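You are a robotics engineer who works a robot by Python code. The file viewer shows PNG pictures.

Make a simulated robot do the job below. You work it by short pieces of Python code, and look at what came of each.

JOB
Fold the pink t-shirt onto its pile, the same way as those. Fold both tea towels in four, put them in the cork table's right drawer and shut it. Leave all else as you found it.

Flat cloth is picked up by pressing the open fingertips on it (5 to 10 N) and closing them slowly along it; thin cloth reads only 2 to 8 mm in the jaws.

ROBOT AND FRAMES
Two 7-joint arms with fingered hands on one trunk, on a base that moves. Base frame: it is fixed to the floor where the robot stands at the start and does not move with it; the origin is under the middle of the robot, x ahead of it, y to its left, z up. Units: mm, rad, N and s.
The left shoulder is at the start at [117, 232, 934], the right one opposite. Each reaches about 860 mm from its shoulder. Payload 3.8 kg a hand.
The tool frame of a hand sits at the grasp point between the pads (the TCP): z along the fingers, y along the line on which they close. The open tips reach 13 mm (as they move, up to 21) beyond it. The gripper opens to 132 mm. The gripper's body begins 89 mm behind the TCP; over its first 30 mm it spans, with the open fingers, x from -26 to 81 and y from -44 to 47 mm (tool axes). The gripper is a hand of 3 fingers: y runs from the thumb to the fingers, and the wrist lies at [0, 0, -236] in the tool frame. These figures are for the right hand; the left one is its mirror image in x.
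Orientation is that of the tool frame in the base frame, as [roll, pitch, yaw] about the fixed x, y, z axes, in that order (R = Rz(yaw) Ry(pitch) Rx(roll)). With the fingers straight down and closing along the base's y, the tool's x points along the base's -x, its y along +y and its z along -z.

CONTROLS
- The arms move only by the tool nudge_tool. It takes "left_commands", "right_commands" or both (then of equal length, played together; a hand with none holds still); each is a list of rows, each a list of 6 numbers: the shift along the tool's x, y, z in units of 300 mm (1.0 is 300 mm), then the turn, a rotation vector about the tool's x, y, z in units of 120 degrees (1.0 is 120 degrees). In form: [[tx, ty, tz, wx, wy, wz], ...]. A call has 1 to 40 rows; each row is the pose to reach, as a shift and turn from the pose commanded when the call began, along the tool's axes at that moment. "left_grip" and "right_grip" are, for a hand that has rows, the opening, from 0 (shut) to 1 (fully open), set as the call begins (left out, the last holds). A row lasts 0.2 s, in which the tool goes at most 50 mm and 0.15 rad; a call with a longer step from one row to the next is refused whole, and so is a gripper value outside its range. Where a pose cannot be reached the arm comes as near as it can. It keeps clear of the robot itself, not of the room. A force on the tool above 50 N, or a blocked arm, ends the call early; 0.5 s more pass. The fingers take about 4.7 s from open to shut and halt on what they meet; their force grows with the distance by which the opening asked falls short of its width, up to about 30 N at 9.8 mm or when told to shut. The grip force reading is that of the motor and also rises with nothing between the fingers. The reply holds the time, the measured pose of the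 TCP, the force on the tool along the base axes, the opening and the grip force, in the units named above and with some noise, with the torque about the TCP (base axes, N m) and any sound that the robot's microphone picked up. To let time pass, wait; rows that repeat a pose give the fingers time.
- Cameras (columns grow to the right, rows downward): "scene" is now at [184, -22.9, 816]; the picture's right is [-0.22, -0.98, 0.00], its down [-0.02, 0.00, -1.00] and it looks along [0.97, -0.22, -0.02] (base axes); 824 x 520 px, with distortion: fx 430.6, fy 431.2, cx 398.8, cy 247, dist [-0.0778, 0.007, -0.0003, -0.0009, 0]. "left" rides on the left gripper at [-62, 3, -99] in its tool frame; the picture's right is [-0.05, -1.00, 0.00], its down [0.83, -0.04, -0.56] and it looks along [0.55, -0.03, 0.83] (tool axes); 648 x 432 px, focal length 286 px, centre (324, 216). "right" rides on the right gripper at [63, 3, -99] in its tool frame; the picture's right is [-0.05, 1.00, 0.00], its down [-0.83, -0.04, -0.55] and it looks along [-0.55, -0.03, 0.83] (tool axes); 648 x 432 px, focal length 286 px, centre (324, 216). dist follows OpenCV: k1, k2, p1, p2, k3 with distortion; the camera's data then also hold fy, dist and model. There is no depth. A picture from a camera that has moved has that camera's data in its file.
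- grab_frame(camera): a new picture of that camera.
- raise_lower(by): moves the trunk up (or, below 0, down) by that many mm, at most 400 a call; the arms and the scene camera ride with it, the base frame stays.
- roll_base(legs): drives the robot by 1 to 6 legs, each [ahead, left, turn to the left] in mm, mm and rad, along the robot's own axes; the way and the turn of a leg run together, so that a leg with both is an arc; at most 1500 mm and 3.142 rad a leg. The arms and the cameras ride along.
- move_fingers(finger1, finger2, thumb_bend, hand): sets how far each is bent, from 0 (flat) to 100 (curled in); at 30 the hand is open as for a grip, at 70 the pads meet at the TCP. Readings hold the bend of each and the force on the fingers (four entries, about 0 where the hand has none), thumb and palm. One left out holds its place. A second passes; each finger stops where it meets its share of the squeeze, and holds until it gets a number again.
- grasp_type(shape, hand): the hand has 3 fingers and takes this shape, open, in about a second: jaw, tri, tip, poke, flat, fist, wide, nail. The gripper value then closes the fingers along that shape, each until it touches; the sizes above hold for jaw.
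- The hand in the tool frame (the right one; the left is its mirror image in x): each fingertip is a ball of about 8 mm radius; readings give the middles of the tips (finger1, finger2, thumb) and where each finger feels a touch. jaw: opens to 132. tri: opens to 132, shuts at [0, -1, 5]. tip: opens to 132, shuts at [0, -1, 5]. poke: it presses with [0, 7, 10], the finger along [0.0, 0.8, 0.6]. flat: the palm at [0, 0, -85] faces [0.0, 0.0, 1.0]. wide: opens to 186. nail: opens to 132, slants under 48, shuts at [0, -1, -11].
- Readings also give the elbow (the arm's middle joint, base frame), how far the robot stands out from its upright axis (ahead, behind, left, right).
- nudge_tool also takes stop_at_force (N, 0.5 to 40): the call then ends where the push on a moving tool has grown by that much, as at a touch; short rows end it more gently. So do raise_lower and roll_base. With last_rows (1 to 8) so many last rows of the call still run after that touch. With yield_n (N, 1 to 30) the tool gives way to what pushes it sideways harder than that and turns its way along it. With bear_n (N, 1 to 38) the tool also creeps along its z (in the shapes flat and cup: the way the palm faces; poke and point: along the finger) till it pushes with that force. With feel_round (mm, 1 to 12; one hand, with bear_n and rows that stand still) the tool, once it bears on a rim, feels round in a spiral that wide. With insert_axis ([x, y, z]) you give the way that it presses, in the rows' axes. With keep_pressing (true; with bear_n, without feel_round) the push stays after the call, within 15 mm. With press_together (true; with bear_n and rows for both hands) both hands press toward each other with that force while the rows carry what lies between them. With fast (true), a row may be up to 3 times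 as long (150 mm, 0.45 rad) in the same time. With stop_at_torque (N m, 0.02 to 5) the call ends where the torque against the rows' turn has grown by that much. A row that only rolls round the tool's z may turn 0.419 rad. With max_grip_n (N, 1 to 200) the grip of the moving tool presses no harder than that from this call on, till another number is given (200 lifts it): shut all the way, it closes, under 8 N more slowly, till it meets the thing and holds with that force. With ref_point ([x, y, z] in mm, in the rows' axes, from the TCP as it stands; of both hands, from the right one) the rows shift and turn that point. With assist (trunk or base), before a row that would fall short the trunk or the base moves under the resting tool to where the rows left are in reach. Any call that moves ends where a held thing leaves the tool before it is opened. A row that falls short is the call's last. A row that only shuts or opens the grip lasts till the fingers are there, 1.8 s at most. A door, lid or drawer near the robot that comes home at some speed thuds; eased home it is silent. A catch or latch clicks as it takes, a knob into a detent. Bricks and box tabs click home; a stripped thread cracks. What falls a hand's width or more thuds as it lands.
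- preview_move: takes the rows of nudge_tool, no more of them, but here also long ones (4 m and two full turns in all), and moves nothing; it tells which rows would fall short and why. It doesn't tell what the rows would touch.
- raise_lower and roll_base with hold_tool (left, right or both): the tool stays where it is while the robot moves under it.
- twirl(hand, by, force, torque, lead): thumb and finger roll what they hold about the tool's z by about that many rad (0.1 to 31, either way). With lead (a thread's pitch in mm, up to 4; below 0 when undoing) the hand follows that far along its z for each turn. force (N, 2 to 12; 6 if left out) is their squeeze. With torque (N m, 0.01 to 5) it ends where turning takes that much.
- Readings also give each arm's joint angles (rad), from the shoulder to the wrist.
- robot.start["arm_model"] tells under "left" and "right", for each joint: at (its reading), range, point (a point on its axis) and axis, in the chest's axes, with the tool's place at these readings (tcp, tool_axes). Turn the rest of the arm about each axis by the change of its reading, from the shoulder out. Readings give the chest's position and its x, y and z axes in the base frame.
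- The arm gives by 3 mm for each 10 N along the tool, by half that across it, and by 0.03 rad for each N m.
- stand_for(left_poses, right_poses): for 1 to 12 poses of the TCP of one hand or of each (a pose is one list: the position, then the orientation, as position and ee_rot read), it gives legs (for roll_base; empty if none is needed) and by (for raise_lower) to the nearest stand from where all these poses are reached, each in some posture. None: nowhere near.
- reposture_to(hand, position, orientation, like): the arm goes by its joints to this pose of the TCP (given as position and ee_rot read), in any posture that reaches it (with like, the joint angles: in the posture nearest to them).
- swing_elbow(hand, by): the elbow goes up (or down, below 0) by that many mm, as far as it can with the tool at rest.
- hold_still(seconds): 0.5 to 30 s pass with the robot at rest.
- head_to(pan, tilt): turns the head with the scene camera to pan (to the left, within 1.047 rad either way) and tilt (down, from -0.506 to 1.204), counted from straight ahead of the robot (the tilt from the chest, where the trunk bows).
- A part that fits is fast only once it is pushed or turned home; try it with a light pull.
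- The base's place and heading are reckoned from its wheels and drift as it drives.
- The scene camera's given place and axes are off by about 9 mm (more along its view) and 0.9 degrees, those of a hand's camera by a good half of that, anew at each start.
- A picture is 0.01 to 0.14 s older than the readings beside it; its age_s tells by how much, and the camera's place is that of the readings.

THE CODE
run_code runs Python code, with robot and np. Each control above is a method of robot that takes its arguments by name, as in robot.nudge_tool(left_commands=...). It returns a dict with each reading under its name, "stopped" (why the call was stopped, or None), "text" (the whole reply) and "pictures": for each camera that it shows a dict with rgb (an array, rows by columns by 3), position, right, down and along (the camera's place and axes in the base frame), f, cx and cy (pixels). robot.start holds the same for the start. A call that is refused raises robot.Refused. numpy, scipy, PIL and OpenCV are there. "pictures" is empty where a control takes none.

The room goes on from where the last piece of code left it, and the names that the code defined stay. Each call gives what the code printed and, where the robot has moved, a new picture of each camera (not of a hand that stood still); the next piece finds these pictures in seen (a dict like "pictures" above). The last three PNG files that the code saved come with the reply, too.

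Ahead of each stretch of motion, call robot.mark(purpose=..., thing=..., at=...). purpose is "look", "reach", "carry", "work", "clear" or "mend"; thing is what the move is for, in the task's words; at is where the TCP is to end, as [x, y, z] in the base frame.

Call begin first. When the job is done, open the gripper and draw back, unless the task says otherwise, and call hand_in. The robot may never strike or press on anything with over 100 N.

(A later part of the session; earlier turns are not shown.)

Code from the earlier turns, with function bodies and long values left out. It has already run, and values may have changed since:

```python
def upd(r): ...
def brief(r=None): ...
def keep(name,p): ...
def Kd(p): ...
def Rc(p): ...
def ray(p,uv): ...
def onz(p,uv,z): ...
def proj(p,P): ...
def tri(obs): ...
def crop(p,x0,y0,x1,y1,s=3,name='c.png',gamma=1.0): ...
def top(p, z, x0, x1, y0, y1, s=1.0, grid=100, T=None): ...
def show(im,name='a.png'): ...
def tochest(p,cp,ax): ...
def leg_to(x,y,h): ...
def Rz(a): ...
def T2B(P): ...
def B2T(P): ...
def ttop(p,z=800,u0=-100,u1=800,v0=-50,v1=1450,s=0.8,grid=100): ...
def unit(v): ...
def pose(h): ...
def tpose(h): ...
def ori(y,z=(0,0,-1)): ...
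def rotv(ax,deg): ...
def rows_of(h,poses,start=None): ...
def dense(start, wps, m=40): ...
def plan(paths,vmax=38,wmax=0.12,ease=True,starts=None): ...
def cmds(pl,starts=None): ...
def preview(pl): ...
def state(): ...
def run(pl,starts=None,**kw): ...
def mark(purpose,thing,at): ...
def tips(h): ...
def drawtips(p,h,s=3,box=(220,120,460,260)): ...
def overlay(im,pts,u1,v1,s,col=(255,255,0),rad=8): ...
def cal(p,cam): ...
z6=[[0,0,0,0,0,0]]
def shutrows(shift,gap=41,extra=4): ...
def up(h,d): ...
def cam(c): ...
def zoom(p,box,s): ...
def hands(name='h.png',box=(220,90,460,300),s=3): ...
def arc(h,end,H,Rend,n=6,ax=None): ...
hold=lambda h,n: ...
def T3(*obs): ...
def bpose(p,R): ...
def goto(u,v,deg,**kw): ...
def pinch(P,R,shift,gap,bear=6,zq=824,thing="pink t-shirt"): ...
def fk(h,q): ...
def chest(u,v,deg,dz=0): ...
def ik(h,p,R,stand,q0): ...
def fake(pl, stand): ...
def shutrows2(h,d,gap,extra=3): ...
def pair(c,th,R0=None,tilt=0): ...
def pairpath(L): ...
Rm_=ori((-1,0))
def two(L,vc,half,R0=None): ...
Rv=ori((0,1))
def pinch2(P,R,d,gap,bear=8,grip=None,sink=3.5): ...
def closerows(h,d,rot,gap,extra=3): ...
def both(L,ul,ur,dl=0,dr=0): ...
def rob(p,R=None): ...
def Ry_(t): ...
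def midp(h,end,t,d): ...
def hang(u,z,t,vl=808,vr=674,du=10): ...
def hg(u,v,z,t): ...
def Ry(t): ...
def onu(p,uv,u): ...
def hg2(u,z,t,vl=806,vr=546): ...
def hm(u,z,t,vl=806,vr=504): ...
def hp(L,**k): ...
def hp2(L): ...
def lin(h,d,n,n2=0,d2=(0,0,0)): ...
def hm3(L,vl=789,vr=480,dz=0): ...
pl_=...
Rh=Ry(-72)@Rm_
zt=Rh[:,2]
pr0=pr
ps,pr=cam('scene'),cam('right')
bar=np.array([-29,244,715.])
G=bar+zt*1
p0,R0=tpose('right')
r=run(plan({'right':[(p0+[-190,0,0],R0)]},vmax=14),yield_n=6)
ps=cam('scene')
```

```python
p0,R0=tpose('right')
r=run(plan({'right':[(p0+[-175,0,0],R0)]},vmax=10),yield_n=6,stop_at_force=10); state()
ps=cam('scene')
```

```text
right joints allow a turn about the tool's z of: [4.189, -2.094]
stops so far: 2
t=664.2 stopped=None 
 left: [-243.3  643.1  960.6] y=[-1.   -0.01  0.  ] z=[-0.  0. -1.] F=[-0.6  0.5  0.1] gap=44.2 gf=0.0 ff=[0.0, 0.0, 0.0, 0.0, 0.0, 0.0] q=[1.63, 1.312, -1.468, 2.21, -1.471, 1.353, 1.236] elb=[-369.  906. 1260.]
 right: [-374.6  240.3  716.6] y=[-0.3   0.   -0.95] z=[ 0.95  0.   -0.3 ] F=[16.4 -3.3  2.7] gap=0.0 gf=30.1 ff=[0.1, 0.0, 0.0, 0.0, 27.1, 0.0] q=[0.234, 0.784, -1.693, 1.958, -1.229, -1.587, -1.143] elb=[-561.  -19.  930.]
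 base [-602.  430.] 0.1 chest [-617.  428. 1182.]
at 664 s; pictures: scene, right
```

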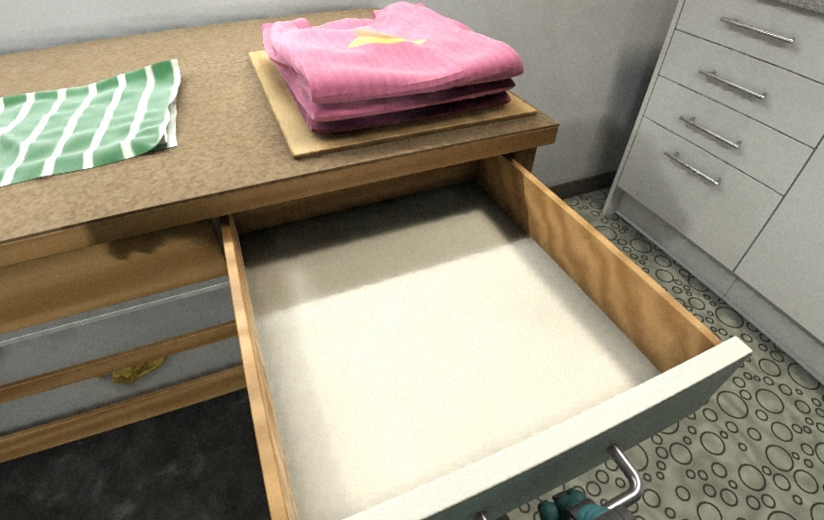

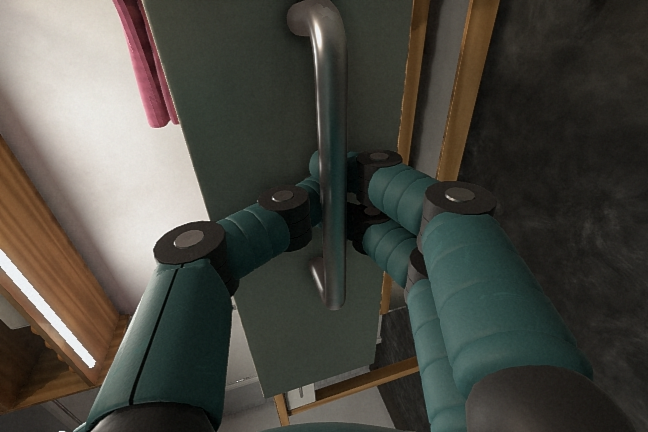

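```python
print(B2T(ps['position']))
for n,uv in [('floor BR',(475,186)),('floor BL',(243,234)),('floor R near',(660,373)),('floor R mid',(530,238))]:
    print(n,[B2T(onz(ps,uv,z)).round() for z in (675,685,695)])
for n,uv in [('R wall top far in',(503,158)),('R wall top near in',(712,346)),('L wall top far in',(230,216)),('L wall near in',(291,520)),('L wall near out',(270,520)),('front top R out',(752,350)),('front top R in',(736,336)),('front top in L',(343,520))]:
    print(n,[B2T(onz(ps,uv,z)).round() for z in (745,755,765)])
for uv in [(100,222),(300,179),(540,127),(557,125)]: print('edge',B2T(onz(ps,uv,802)).round())
show(ttop(ps,752,-450,150,0,520,1.5,50),'t.png')
```

```text
[-406.69282252  391.20516115 1039.3       ]
floor BR [array([ 59.,  67., 675.]), array([ 46.,  76., 685.]), array([ 33.,  85., 695.])]
floor BL [array([ 80., 411., 675.]), array([ 67., 411., 685.]), array([ 53., 410., 695.])]
floor R near [array([-300.,   65.,  675.]), array([-303.,   74.,  685.]), array([-306.,   83.,  695.])]
floor R mid [array([-77.,  63., 675.]), array([-86.,  72., 685.]), array([-95.,  81., 695.])]
R wall top far in [array([ 15.,  58., 745.]), array([  1.,  69., 755.]), array([-14.,  80., 765.])]
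R wall top near in [array([-321.,   64.,  745.]), array([-324.,   75.,  755.]), array([-327.,   86.,  765.])]
L wall top far in [array([ 25., 417., 745.]), array([ 11., 416., 755.]), array([ -4., 415., 765.])]
L wall near in [array([-307.,  421.,  745.]), array([-310.,  420.,  755.]), array([-313.,  419.,  765.])]
L wall near out [array([-302.,  433.,  745.]), array([-305.,  431.,  755.]), array([-309.,  430.,  765.])]
front top R out [array([-339.,   34.,  745.]), array([-342.,   46.,  755.]), array([-344.,   59.,  765.])]
front top R in [array([-323.,   34.,  745.]), array([-326.,   46.,  755.]), array([-329.,   58.,  765.])]
front top in L [array([-319.,  391.,  745.]), array([-322.,  391.,  755.]), array([-325.,  391.,  765.])]
edge [-18. 528. 802.]
edge [-22. 338. 802.]
edge [-19.  35. 802.]
edge [-22.  11. 802.]
at 664 s; pictures: t.png
```

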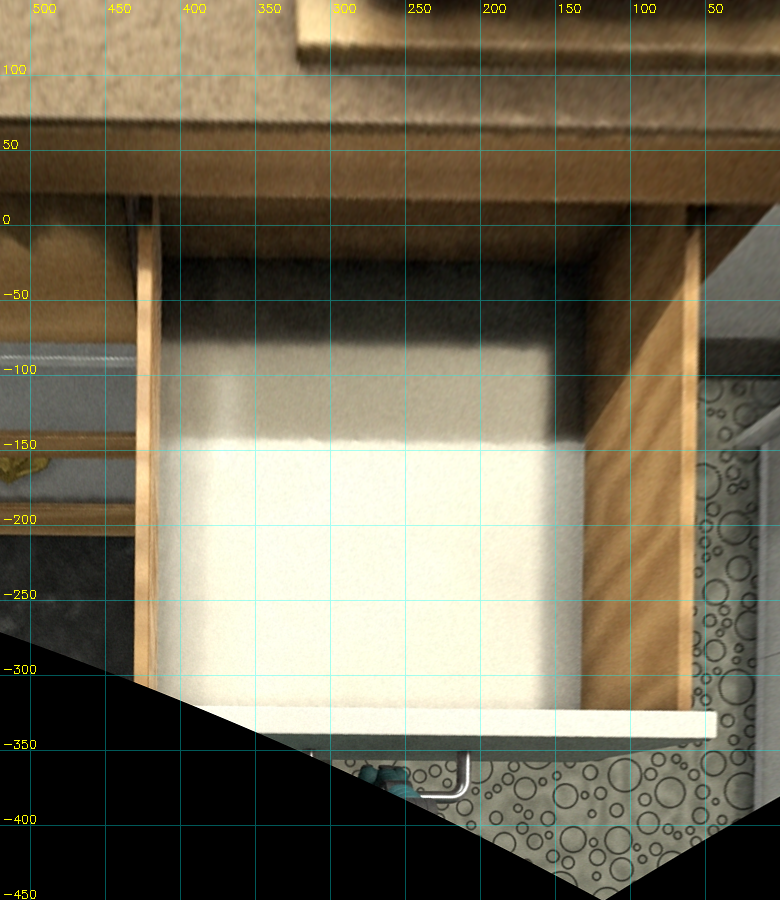

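```python
mark('clear','right drawer',(-400,235,860))
p0,R0=tpose('right')
S=(-230,740,20)
hov=fake({'left':[(np.array([135,648,890.]),Rv)],'right':[(np.array([355,645,890.]),Rv)]},S); print({h:v[0][0].round() for h,v in hov.items()})
plA={'right':hold('right',1)+[(p0+[3,0,0],R0)]*7}
pB=plan({'right':[(p0-R0[:,2]*42,R0),(np.array([-425,228,800.]),Ry(-55)@Rm_),(np.array([-350,180,900.]),Ry(-22)@Rz(-.6)@Rm_),(np.array([-200,140,905.]),Rz(-1.4)@Rm_),hov['right'][0]],
 'left':[tpose('left'),(np.array([-246,630,955.]),Rz(-.1)@Rm_),(np.array([-260,520,935.]),Rz(-.7)@Rm_),(np.array([-280,350,905.]),Rz(-1.45)@Rm_),hov['left'][0]]},vmax=36)
pv=robot.preview_move(**cmds(pB)); print(len(pB['left']),pv['text'][:300], min(np.linalg.norm(a[0]-b[0]) for a,b in zip(pB['left'],pB['right'])))
```

```text
{'left': array([-290.,  219.,  890.]), 'right': array([-84., 141., 890.])}
26 right hand would fall short: row 6, 7, 8, 9, 10, 11, 12, 13, 14, 15, 16, 17, 18, 19, 20, 21, 22, 23, 24, 25, 26 (row 6: joint 4, 6 at its end (1 is at the shoulder); short by 10.0 mm and 0.052 rad; another posture of the arm reaches the last pose; with assist the robot looks for a place from which t 204.14577716858338
at 664 s; pictures: scene
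```

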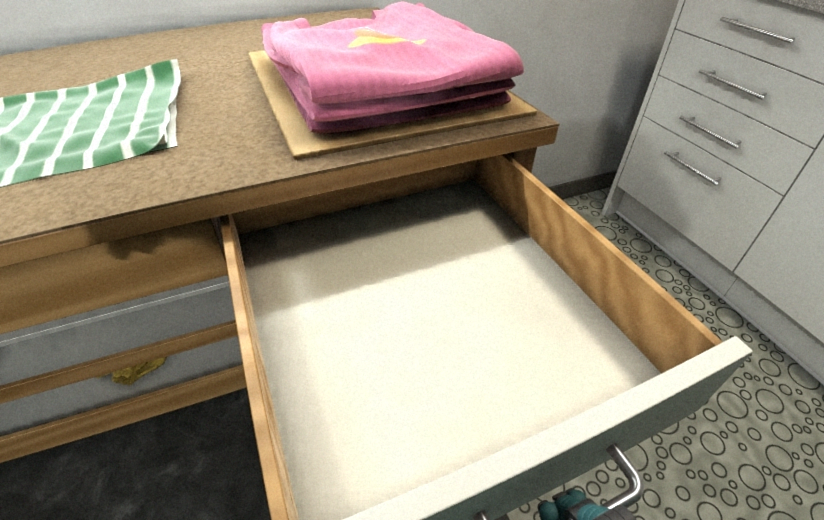

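```python
r=run(plA,right_grip=0.33); state()
if r['right_finger_gap']>30:
    r=upd(robot.roll_base(legs=[[-65,0,0],[0,270,0]])); state()
    S=(-225,700,12)
    hov=fake({'left':[(np.array([135,648,890.]),Rv)],'right':[(np.array([355,645,890.]),Rv)]},S); print({h:v[0][0].round() for h,v in hov.items()})
    p0,R0=tpose('right'); pL=tpose('left')[0]
    pB=plan({'right':[(p0+[70,-5,45],Ry(-60)@Rm_),(p0+[190,-10,140],Ry(-25)@Rz(-.35)@Rm_),(p0+[290,10,178],Rz(-1.1)@Rm_),hov['right'][0]],
     'left':[(pL+[0,-15,-5],Rz(-.1)@Rm_),(pL+[0,-100,-25],Rz(-.6)@Rm_),(pL+[0,-220,-55],Rz(-1.3)@Rm_),hov['left'][0]]},vmax=36)
    pv=robot.preview_move(**cmds(pB)); print(len(pB['left']),pv['text'][:400], min(np.linalg.norm(a[0]-b[0]) for a,b in zip(pB['left'],pB['right'])))
```

```text
right joints allow a turn about the tool's z of: [4.189, -2.094]
stops so far: 2
t=667.9 stopped=None 
 left: [-244.3  643.3  961. ] y=[-1.   -0.01  0.  ] z=[-0.  0. -1.] F=[-0.7  0.5 -0.1] gap=44.2 gf=0.0 ff=[0.1, 0.0, 0.0, 0.0, 0.1, 0.0] q=[1.63, 1.312, -1.468, 2.21, -1.471, 1.353, 1.236] elb=[-369.  906. 1260.]
 right: [-381.   242.5  715. ] y=[-0.31  0.   -0.95] z=[ 0.95  0.   -0.31] F=[-0.2  0.2 -0.4] gap=42.8 gf=0.1 ff=[0.0, 0.0, 0.0, 0.0, 0.0, 0.0] q=[0.222, 0.778, -1.693, 1.957, -1.236, -1.587, -1.143] elb=[-566.  -19.  929.]
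 base [-602.  430.] 0.1 chest [-618.  428. 1182.]
t=671.3 stopped=None 
 left: [-309.2  916.1  960.5] y=[-1.   -0.01  0.  ] z=[-0.  0. -1.] F=[-0.7  0.7 -0.4] gap=44.2 gf=0.1 ff=[0.0, 0.0, 0.0, 0.1, 0.0, 0.0] q=[1.63, 1.312, -1.468, 2.21, -1.471, 1.351, 1.236] elb=[-433. 1178. 1260.]
 right: [-446.7  515.2  715.1] y=[-0.31  0.   -0.95] z=[ 0.95  0.   -0.31] F=[-0.2  0.5 -0.3] gap=42.8 gf=0.0 ff=[0.1, 0.0, 0.0, 0.0, 0.0, 0.0] q=[0.222, 0.778, -1.693, 1.957, -1.236, -1.587, -1.143] elb=[-632.  254.  929.]
 base [-664.  700.] -0.3 chest [-683.  702. 1182.]
{'left': array([-323.,  572.,  890.]), 'right': array([-109.,  522.,  890.])}
25 every row is in reach
left fingertips at the last pose, as now bent (base frame): [[756.0, 232.0, 885.0], [737.0, 246.0, 885.0], [713.0, 188.0, 886.0]]
right fingertips at the last pose, as now bent (base frame): [[919.0, 122.0, 884.0], [939.0, 109.0, 884.0], [895.0, 64.0, 885.0]] 215.9523509002789
at 671 s; pictures: scene, right, left
```

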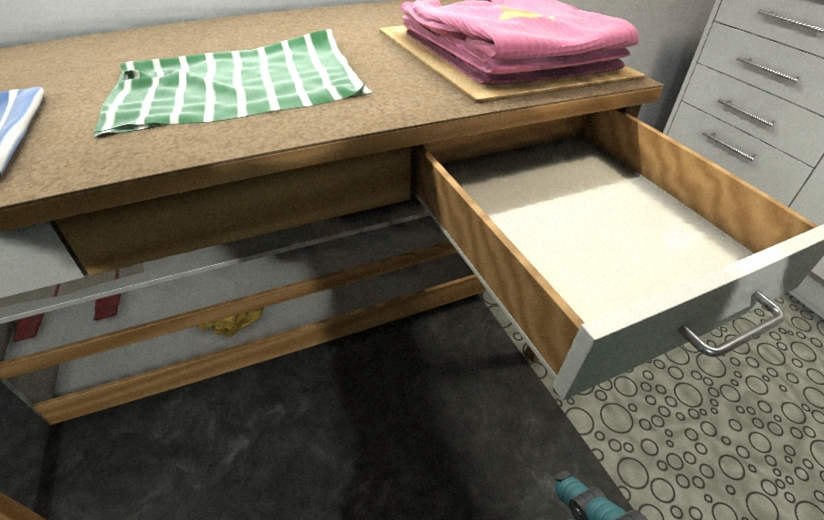

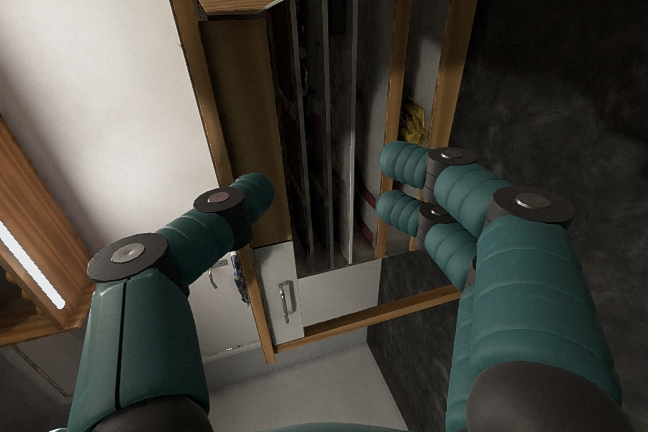

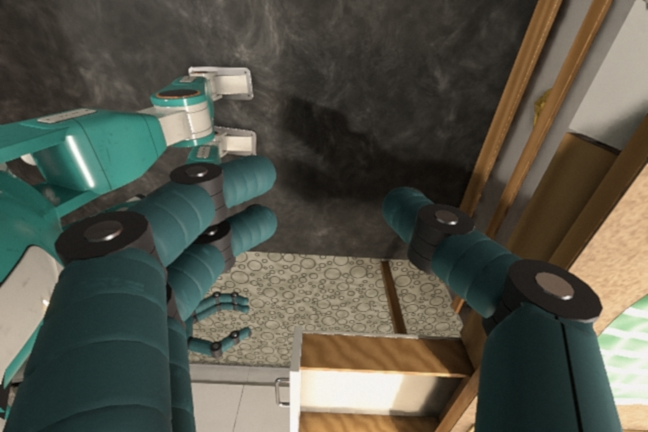

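```python
mark('reach','green tea towel',(135,648,870))
r=run(pB,left_grip=0.36,right_grip=0.36)
if not r['stopped']:
    r=goto(*S); upd(robot.head_to(pan=-0.3,tilt=0.7)); state()
    ps,pl_,pr=cam('scene'),cam('left'),cam('right')
    a=ttop(pl_,805,40,220,520,780,2.2,20); b=ttop(pr,808,270,450,520,780,2.2,20)
    overlay(a,[B2T(t) for t in tips('left')],220,780,2.2); overlay(b,[B2T(t) for t in tips('right')],450,780,2.2)
    show(np.hstack([a,b]),'t.png'); show(ttop(ps,805,-50,450,420,900,1.6,50),'s.png')
```

```text
left joints allow a turn about the tool's z of: [2.793, -3.142]
right joints allow a turn about the tool's z of: [3.84, -2.269]
stops so far: 2
leg [ 4.4053e+02 -4.5170e+01  2.1000e-01]
t=681.4 stopped=None 
 left: [148.6 652.3 889.4] y=[-0.  1.  0.] z=[-0.  0. -1.] F=[-0.9  0.6 -0.2] gap=47.6 gf=0.1 ff=[0.1, 0.1, 0.1, 0.0, 0.0, 0.0] q=[1.712, 0.204, -1.475, 1.525, -1.585, 1.37, -0.122] elb=[  84.  938. 1186.]
 right: [369.  650.8 890. ] y=[-0.01  1.    0.  ] z=[-0.  0. -1.] F=[-0.3  0.2 -0.6] gap=45.5 gf=0.1 ff=[0.0, 0.1, 0.0, 0.0, 0.0, 0.0] q=[1.192, 0.597, -0.726, 1.215, 1.082, -1.765, -0.693] elb=[ 162.  439. 1082.]
 base [-219.  705.] 12.3 chest [-231.  701. 1182.]
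at 681 s; pictures: scene, right, left, t.png, s.png
```

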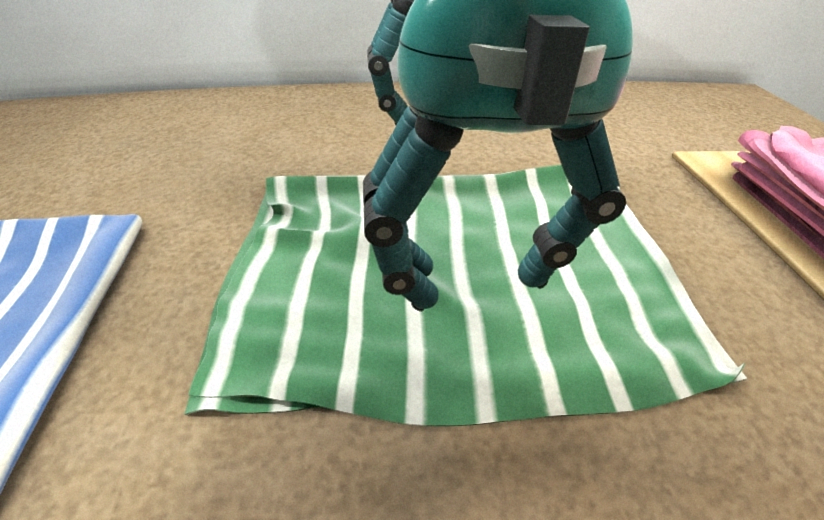

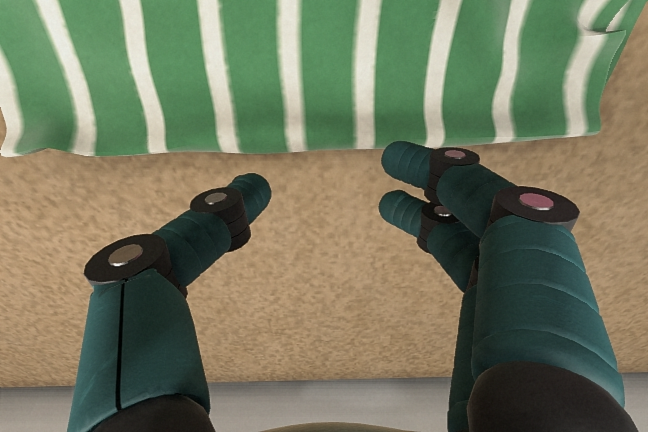

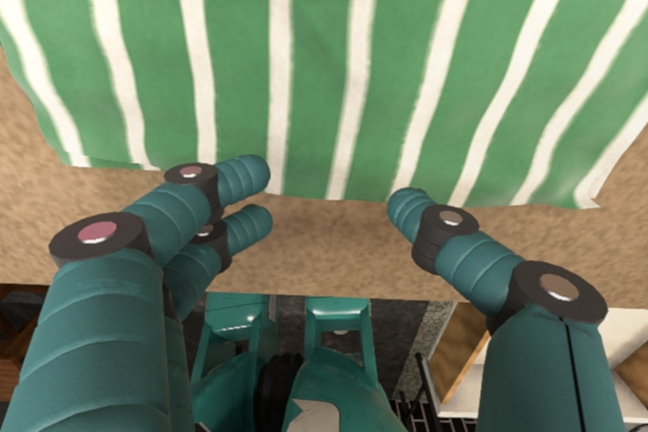

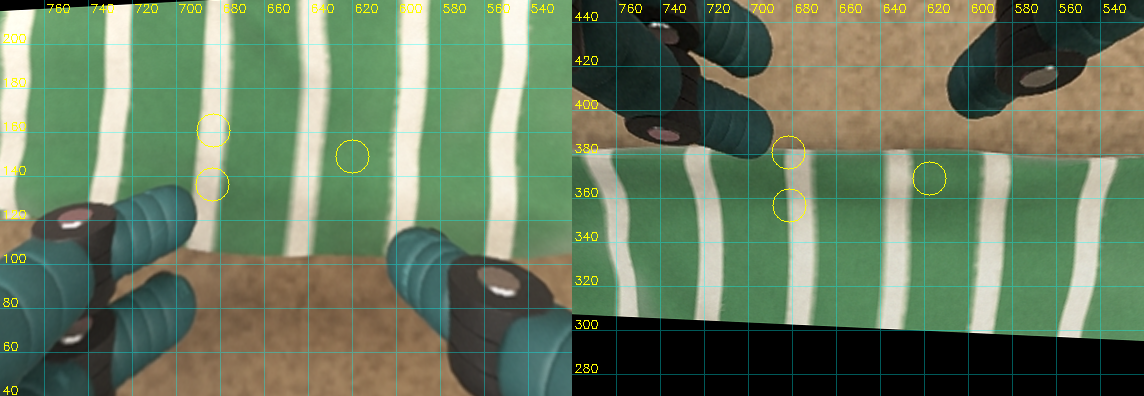

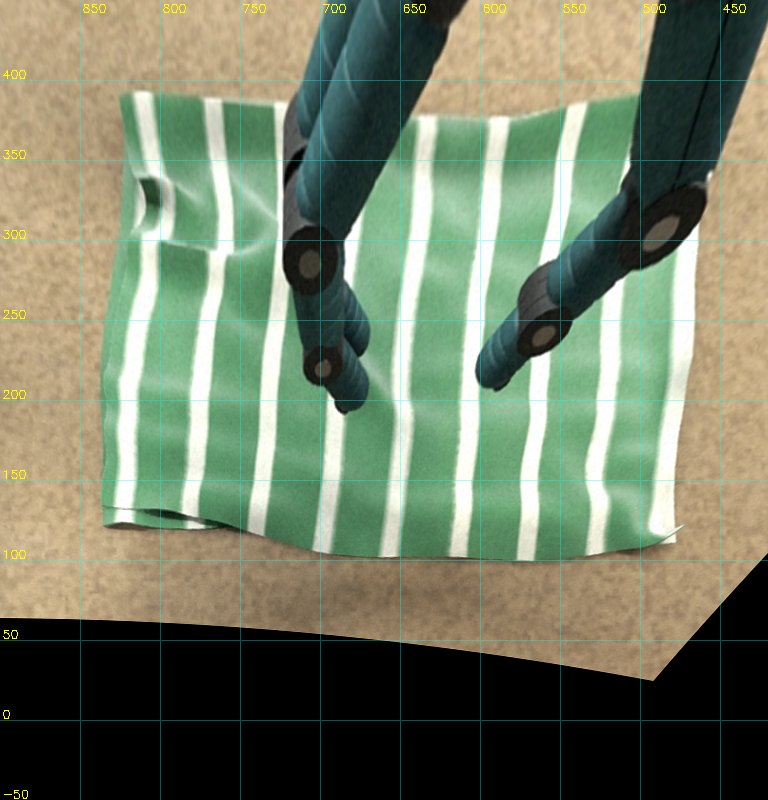

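```python
Rl=rotv((1,0,0),1.5)@Rv; Rr=Rz(np.radians(-2))@rotv((1,0,0),1.5)@Rv
Pl=np.array([122,650,822.]); Pr=np.array([358,638,832.])
run(plan({'left':[(Pl+[5,0,25],Rl),(Pl,Rl)],'right':[(Pr+[3,3,25],Rr),(Pr,Rr)]},vmax=16))
upd(robot.nudge_tool(left_commands=z6*7,bear_n=3.5)); state()
p0,R0=tpose('left')
run(plan({'left':[(p0+[46,0,0],R0)]},vmax=8),bear_n=3.5); state()
run(plan({'left':[up('left',(0,0,26)),up('left',(-25,0,38))]},vmax=14))
ps,pl_=cam('scene'),cam('left')
a=ttop(pl_,805,60,220,540,760,4,20); overlay(a,[B2T(t) for t in tips('left')],220,760,4); show(a,'t.png')
```

```text
left joints allow a turn about the tool's z of: [2.967, -3.491]
right joints allow a turn about the tool's z of: [4.189, -2.443]
stops so far: 2
t=685.2 stopped=None 
 left: [122.3 649.7 818.4] y=[-0.    1.    0.02] z=[ 0.    0.02 -1.  ] F=[-0.5  0.9  3.6] gap=46.7 gf=0.1 ff=[0.0, 0.1, 0.0, 0.1, 0.0, 0.0] q=[1.618, 0.138, -1.587, 1.529, -1.698, 1.288, -0.045] elb=[  79.  926. 1146.]
 right: [357.9 638.2 831.8] y=[0.04 1.   0.03] z=[ 0.    0.03 -1.  ] F=[-0.4  0.2 -0.1] gap=45.5 gf=0.1 ff=[0.0, 0.0, 0.1, 0.1, 0.1, 0.0] q=[1.072, 0.606, -0.733, 1.25, 1.042, -1.663, -0.667] elb=[ 145.  422. 1049.]
 base [-219.  705.] 12.3 chest [-231.  701. 1182.]
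left joints allow a turn about the tool's z of: [2.793, -3.665]
stops so far: 2
t=687.5 stopped=None 
 left: [167.3 649.9 819.1] y=[0.   1.   0.02] z=[-0.    0.02 -1.  ] F=[-2.4  0.2  2.5] gap=47.1 gf=0.1 ff=[0.0, 0.0, 0.0, 0.1, 0.1, 0.0] q=[1.62, 0.101, -1.566, 1.332, -1.651, 1.299, -0.218] elb=[  78.  915. 1144.]
 right: [357.7 638.  832. ] y=[0.04 1.   0.03] z=[ 0.    0.03 -1.  ] F=[-0.4  0.4 -0.1] gap=45.5 gf=0.1 ff=[0.0, 0.1, 0.0, 0.1, 0.0, 0.0] q=[1.072, 0.606, -0.733, 1.251, 1.042, -1.663, -0.665] elb=[ 146.  421. 1049.]
 base [-219.  705.] 12.3 chest [-232.  701. 1182.]
left joints allow a turn about the tool's z of: [2.793, -3.142]
stops so far: 2
at 689 s; pictures: scene, right, left, t.png
```

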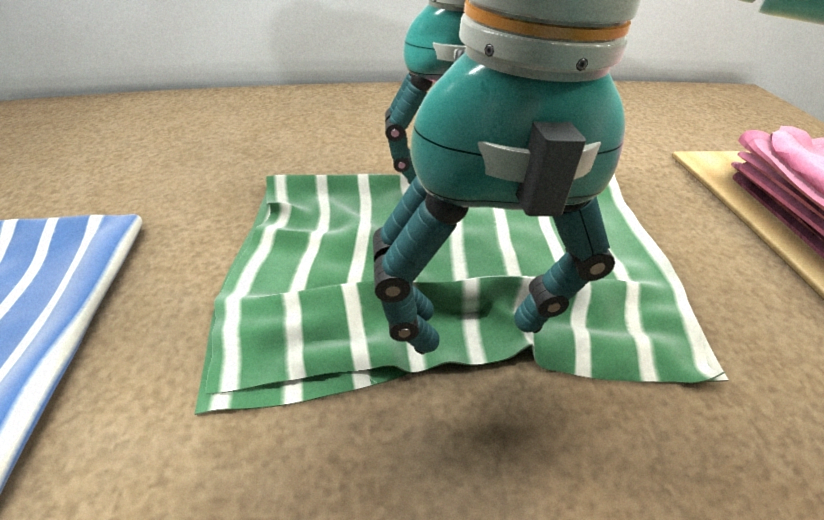

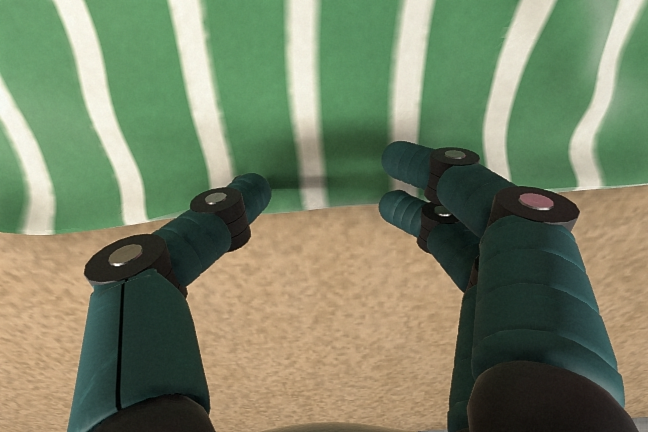

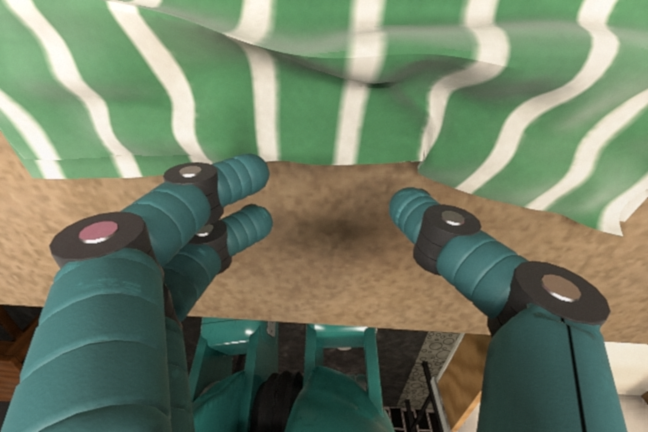

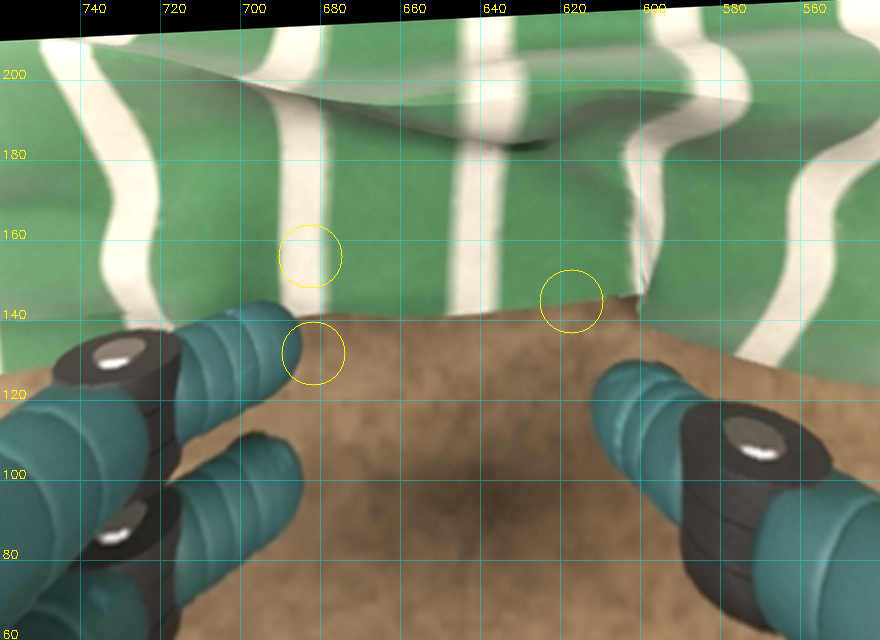

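```python
crop(ps,290,300,620,410,4,'c.png',0.55); crop(pl_,230,60,500,210,4.5,'d.png',0.7)
```

```text
at 689 s; pictures: c.png, d.png
```

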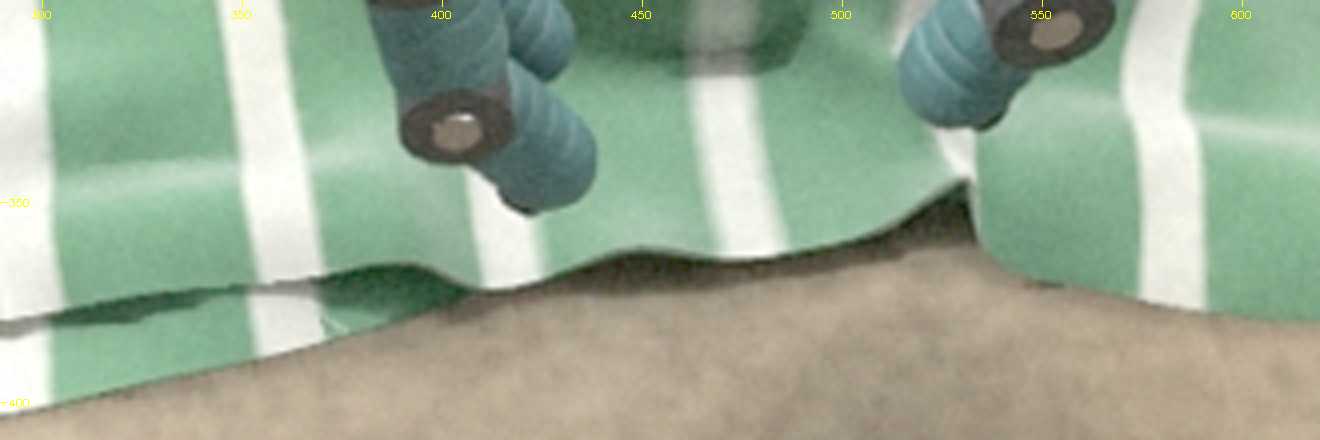

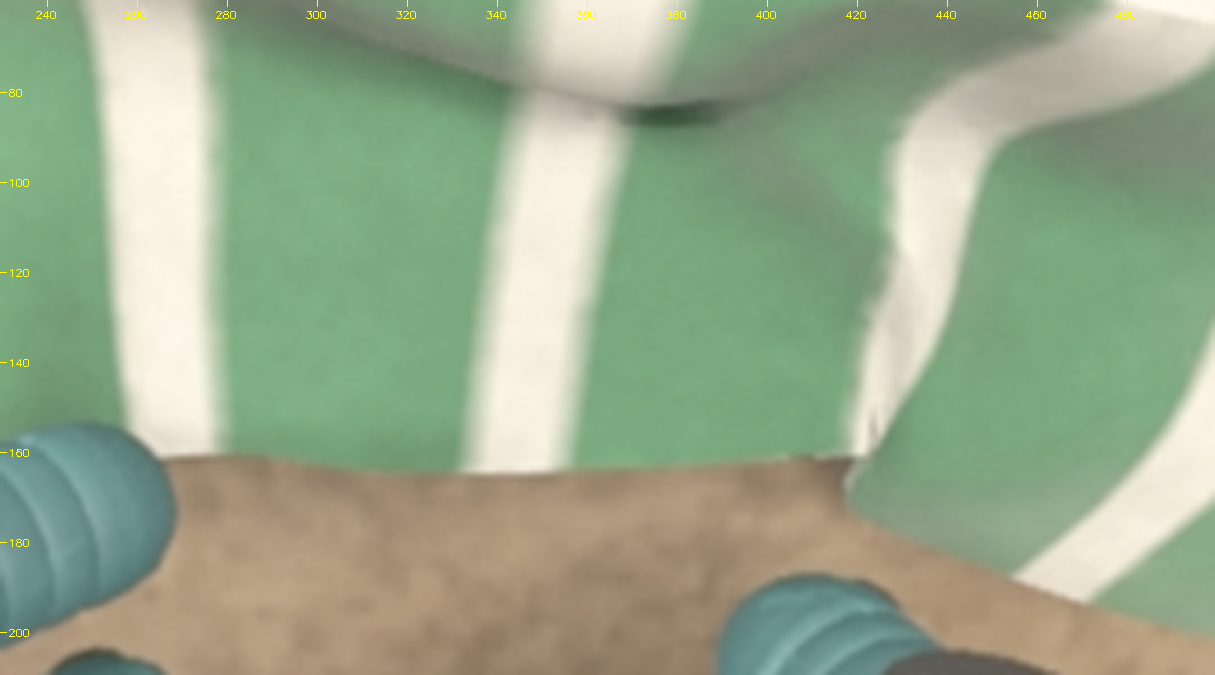

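```python
Pl=np.array([167,648,824.]); Pr=np.array([358,638,820.])
run(plan({'left':[(Pl+[-3,0,22],Rl),(Pl,Rl)],'right':[(Pr+[0,0,10],Rr),(Pr,Rr)]},vmax=9),left_grip=0.44,right_grip=0.42)
upd(robot.nudge_tool(left_commands=z6*7,right_commands=z6*7,bear_n=7)); state()
print([B2T(t).round(1) for t in tips('left')],[B2T(t).round(1) for t in tips('right')])
r=upd(robot.nudge_tool(left_commands=closerows('left',(0,0,-5),(2,0,0),58,5),right_commands=closerows('right',(0,0,-5),(2,0,0),58,5),left_grip=0,right_grip=0,bear_n=7)); state()
crop(cam('scene'),290,220,660,420,3,'c.png',0.55)
if min(r['left_finger_gap'],r['right_finger_gap'])>3:
    r=run(plan({'left':[(np.array([158,648,850.]),Rv),(np.array([140,648,880.]),Rv)],'right':[(np.array([358,638,846.]),Rr),(np.array([358,638,877.]),Rr)]},vmax=14)); state()
    crop(cam('scene'),180,180,740,430,2.2,'d.png',0.55)
```

```text
left joints allow a turn about the tool's z of: [2.793, -3.142]
right joints allow a turn about the tool's z of: [4.189, -2.269]
stops so far: 2
t=693.6 stopped=None 
 left: [166.2 647.2 819.6] y=[0.   1.   0.02] z=[ 0.    0.02 -1.  ] F=[-0.6  1.2  5.9] gap=57.5 gf=0.0 ff=[0.0, 0.0, 0.1, 0.0, 0.0, 0.1] q=[1.62, 0.099, -1.566, 1.335, -1.653, 1.293, -0.209] elb=[  79.  914. 1144.]
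 right: [357.7 638.3 816.2] y=[0.03 1.   0.02] z=[ 0.    0.02 -1.  ] F=[-0.2 -1.4  6.8] gap=55.4 gf=0.1 ff=[0.0, 0.1, 0.0, 0.1, 0.0, 0.1] q=[1.059, 0.59, -0.745, 1.223, 1.025, -1.634, -0.686] elb=[ 143.  425. 1043.]
 base [-219.  705.] 12.3 chest [-232.  701. 1182.]
[array([178.3, 684.3, 814.3]), array([153.7, 684.2, 814.7]), array([166.3, 608.6, 815. ])] [array([346.4, 673.7, 811.9]), array([370.6, 673.9, 811.9]), array([356.5, 601.5, 810.8])]
t=697.4 stopped=None 
 left: [165.8 647.2 817.5] y=[0.   1.   0.06] z=[-0.    0.06 -1.  ] F=[-1.1  0.6  5.7] gap=10.1 gf=30.0 ff=[0.0, 0.0, 0.0, 0.0, 0.0, 0.0] q=[1.628, 0.068, -1.574, 1.297, -1.644, 1.323, -0.215] elb=[  77.  904. 1144.]
 right: [358.3 639.2 815.4] y=[0.03 1.   0.06] z=[ 0.    0.06 -1.  ] F=[0.6 1.  3.5] gap=11.5 gf=30.3 ff=[0.1, 0.1, 0.0, 0.1, 0.0, 0.0] q=[1.044, 0.599, -0.726, 1.229, 1.042, -1.614, -0.698] elb=[ 141.  420. 1041.]
 base [-219.  705.] 12.3 chest [-232.  701. 1182.]
left joints allow a turn about the tool's z of: [2.793, -3.142]
right joints allow a turn about the tool's z of: [3.84, -2.443]
stops so far: 2
t=699.9 stopped=None 
 left: [140.8 648.1 876.8] y=[0. 1. 0.] z=[-0.  0. -1.] F=[-0.1  0.6 -0.2] gap=9.9 gf=30.6 ff=[0.1, 0.1, 0.0, 0.0, 0.0, 0.0] q=[1.7, 0.185, -1.494, 1.531, -1.602, 1.354, -0.101] elb=[  83.  933. 1179.]
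 right: [357.7 637.3 874.6] y=[0.03 1.   0.03] z=[-0.    0.03 -1.  ] F=[-0.6  0.1 -0.9] gap=9.9 gf=30.3 ff=[0.0, 0.0, 0.0, 0.0, 0.1, 0.0] q=[1.115, 0.635, -0.696, 1.302, 1.082, -1.751, -0.646] elb=[ 152.  418. 1066.]
 base [-219.  705.] 12.3 chest [-231.  701. 1182.]
at 700 s; pictures: scene, right, left, c.png, d.png
```

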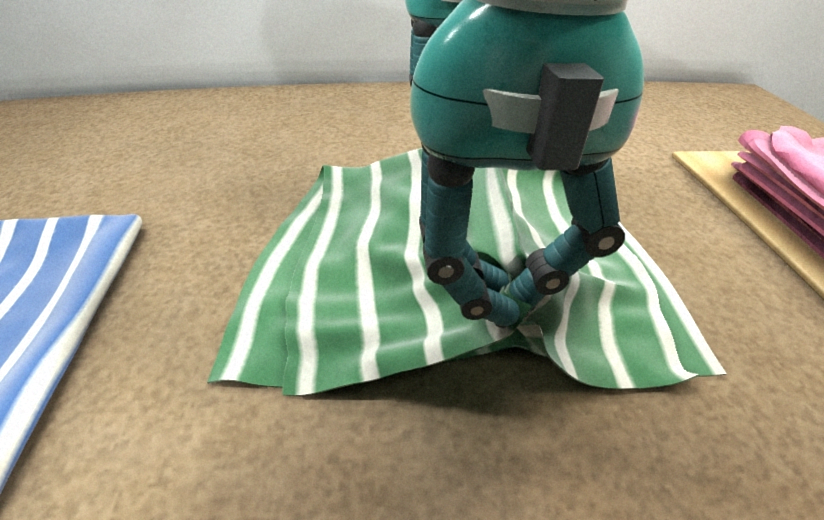

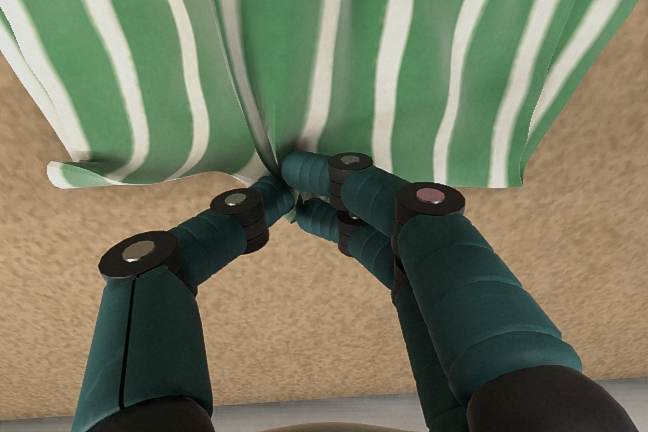

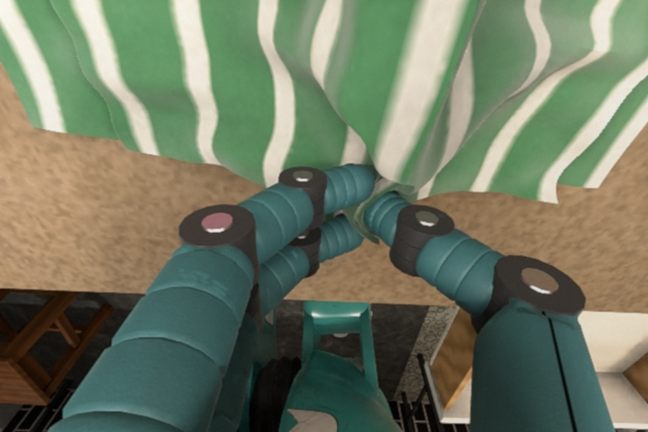

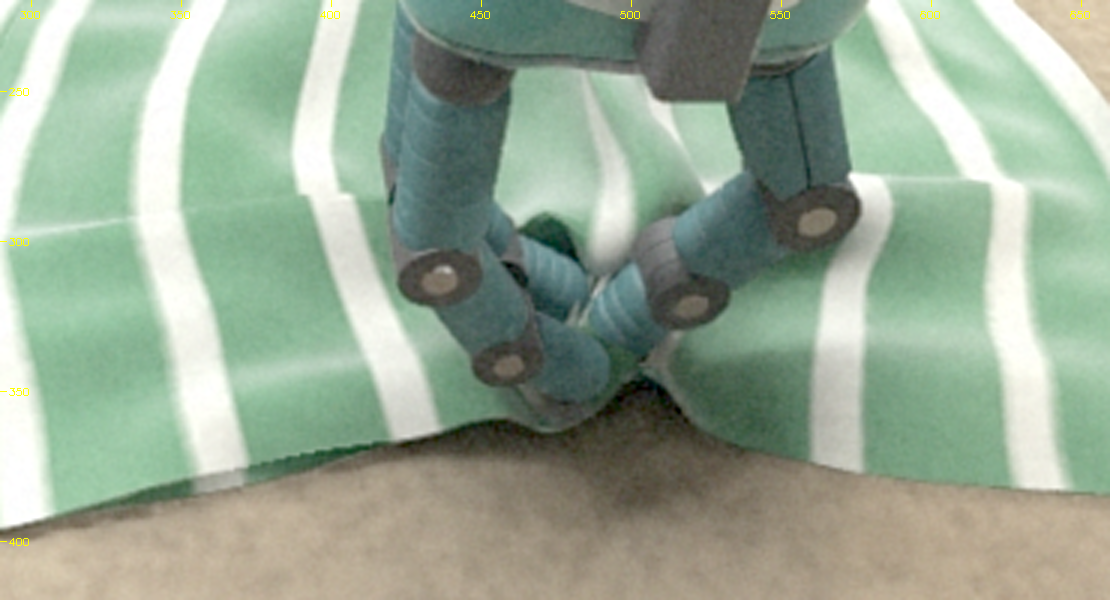

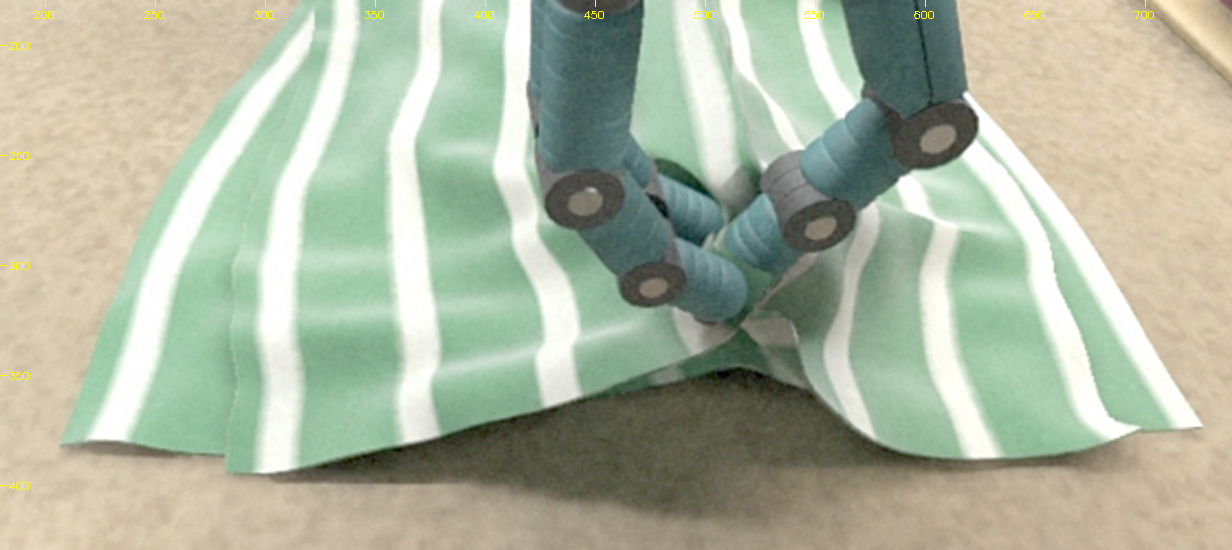

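```python
import inspect
print(state())
for c in ['scene','left','right']:
    p=cam(c)
    from PIL import Image
    Image.fromarray(p['rgb']).save(f'/tmp/{c}_now.png')
```

```text
t=699.9 stopped=None 
 left: [140.8 648.1 876.8] y=[0. 1. 0.] z=[-0.  0. -1.] F=[-0.1  0.6 -0.2] gap=9.9 gf=30.6 ff=[0.1, 0.1, 0.0, 0.0, 0.0, 0.0] q=[1.7, 0.185, -1.494, 1.531, -1.602, 1.354, -0.101] elb=[  83.  933. 1179.]
 right: [357.7 637.3 874.6] y=[0.03 1.   0.03] z=[-0.    0.03 -1.  ] F=[-0.6  0.1 -0.9] gap=9.9 gf=30.3 ff=[0.0, 0.0, 0.0, 0.0, 0.1, 0.0] q=[1.115, 0.635, -0.696, 1.302, 1.082, -1.751, -0.646] elb=[ 152.  418. 1066.]
 base [-219.  705.] 12.3 chest [-231.  701. 1182.]
None
at 700 s; pictures: scene_now.png, left_now.png, right_now.png
```

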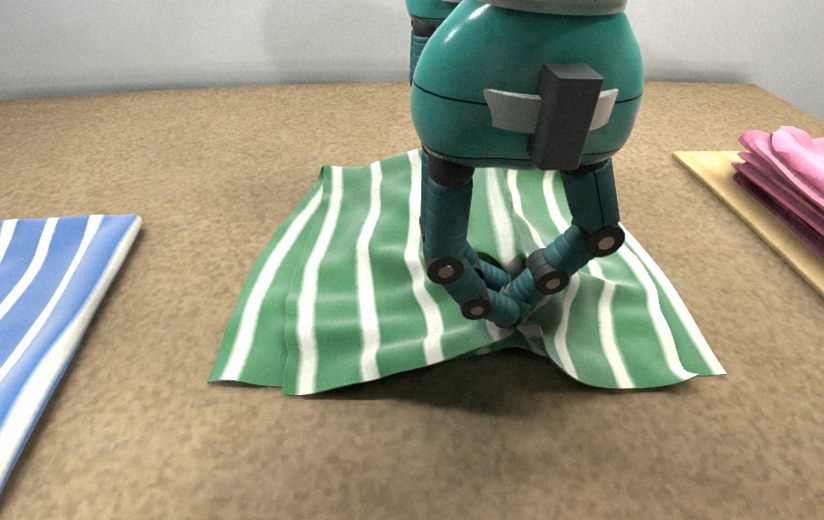

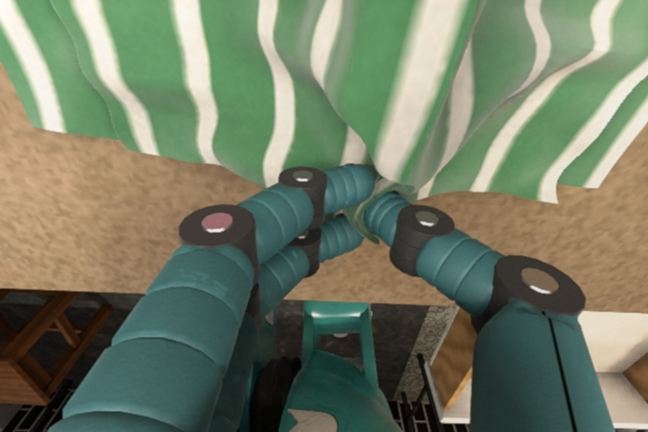

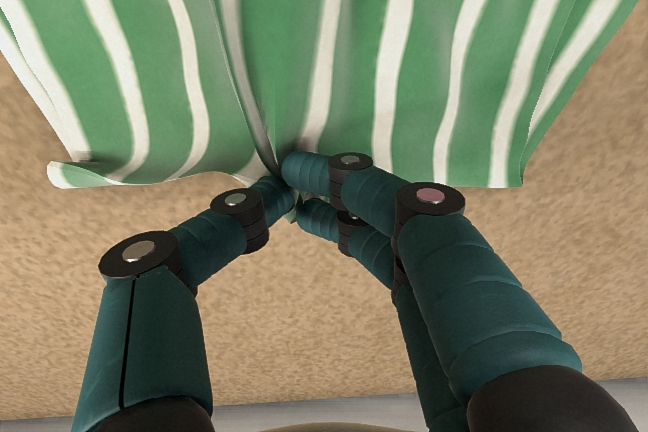

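```python
p=cam('scene'); crop(p,380,260,660,420,4,'c.png',0.7)
print(p['position'], B2T(p['position']))
crop(cam('left'),260,120,500,280,4,'c2.png',0.7)
crop(cam('right'),180,100,420,260,4,'c3.png',0.7)
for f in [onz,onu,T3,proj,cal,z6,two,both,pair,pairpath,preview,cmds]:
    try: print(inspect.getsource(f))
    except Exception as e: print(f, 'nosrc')
```

```text
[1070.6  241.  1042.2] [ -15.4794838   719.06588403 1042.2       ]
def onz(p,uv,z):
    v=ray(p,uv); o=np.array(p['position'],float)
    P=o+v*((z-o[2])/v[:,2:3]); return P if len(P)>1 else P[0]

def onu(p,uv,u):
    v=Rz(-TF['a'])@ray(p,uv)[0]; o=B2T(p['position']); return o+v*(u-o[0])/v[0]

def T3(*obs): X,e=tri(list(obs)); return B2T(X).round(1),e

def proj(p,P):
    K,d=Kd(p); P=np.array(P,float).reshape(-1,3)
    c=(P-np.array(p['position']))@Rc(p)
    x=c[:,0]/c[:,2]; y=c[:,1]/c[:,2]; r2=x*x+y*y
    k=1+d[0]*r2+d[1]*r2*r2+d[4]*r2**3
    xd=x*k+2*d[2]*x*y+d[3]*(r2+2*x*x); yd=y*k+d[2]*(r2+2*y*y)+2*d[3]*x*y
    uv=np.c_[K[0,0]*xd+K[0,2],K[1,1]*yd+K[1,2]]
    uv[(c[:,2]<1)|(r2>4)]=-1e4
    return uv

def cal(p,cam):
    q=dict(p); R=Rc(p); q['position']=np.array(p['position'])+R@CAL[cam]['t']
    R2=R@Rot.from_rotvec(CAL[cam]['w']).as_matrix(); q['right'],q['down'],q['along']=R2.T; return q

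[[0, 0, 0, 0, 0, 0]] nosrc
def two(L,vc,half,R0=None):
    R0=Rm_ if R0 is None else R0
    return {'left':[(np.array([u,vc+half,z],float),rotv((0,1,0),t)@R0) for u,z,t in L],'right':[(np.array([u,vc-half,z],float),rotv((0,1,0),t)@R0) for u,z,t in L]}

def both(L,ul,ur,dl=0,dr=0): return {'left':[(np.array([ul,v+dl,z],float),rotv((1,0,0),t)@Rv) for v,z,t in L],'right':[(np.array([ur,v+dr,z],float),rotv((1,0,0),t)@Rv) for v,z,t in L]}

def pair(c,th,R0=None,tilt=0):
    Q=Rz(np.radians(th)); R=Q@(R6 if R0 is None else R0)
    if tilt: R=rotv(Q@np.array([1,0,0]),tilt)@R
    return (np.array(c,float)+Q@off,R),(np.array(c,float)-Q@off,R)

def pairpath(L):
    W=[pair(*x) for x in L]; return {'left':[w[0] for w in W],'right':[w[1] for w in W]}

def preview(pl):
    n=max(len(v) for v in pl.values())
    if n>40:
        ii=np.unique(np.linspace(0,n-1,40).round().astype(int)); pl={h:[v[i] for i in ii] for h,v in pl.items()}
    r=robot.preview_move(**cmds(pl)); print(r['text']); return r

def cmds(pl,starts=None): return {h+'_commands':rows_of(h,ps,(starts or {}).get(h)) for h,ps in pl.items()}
at 700 s; pictures: c.png, c2.png, c3.png
```

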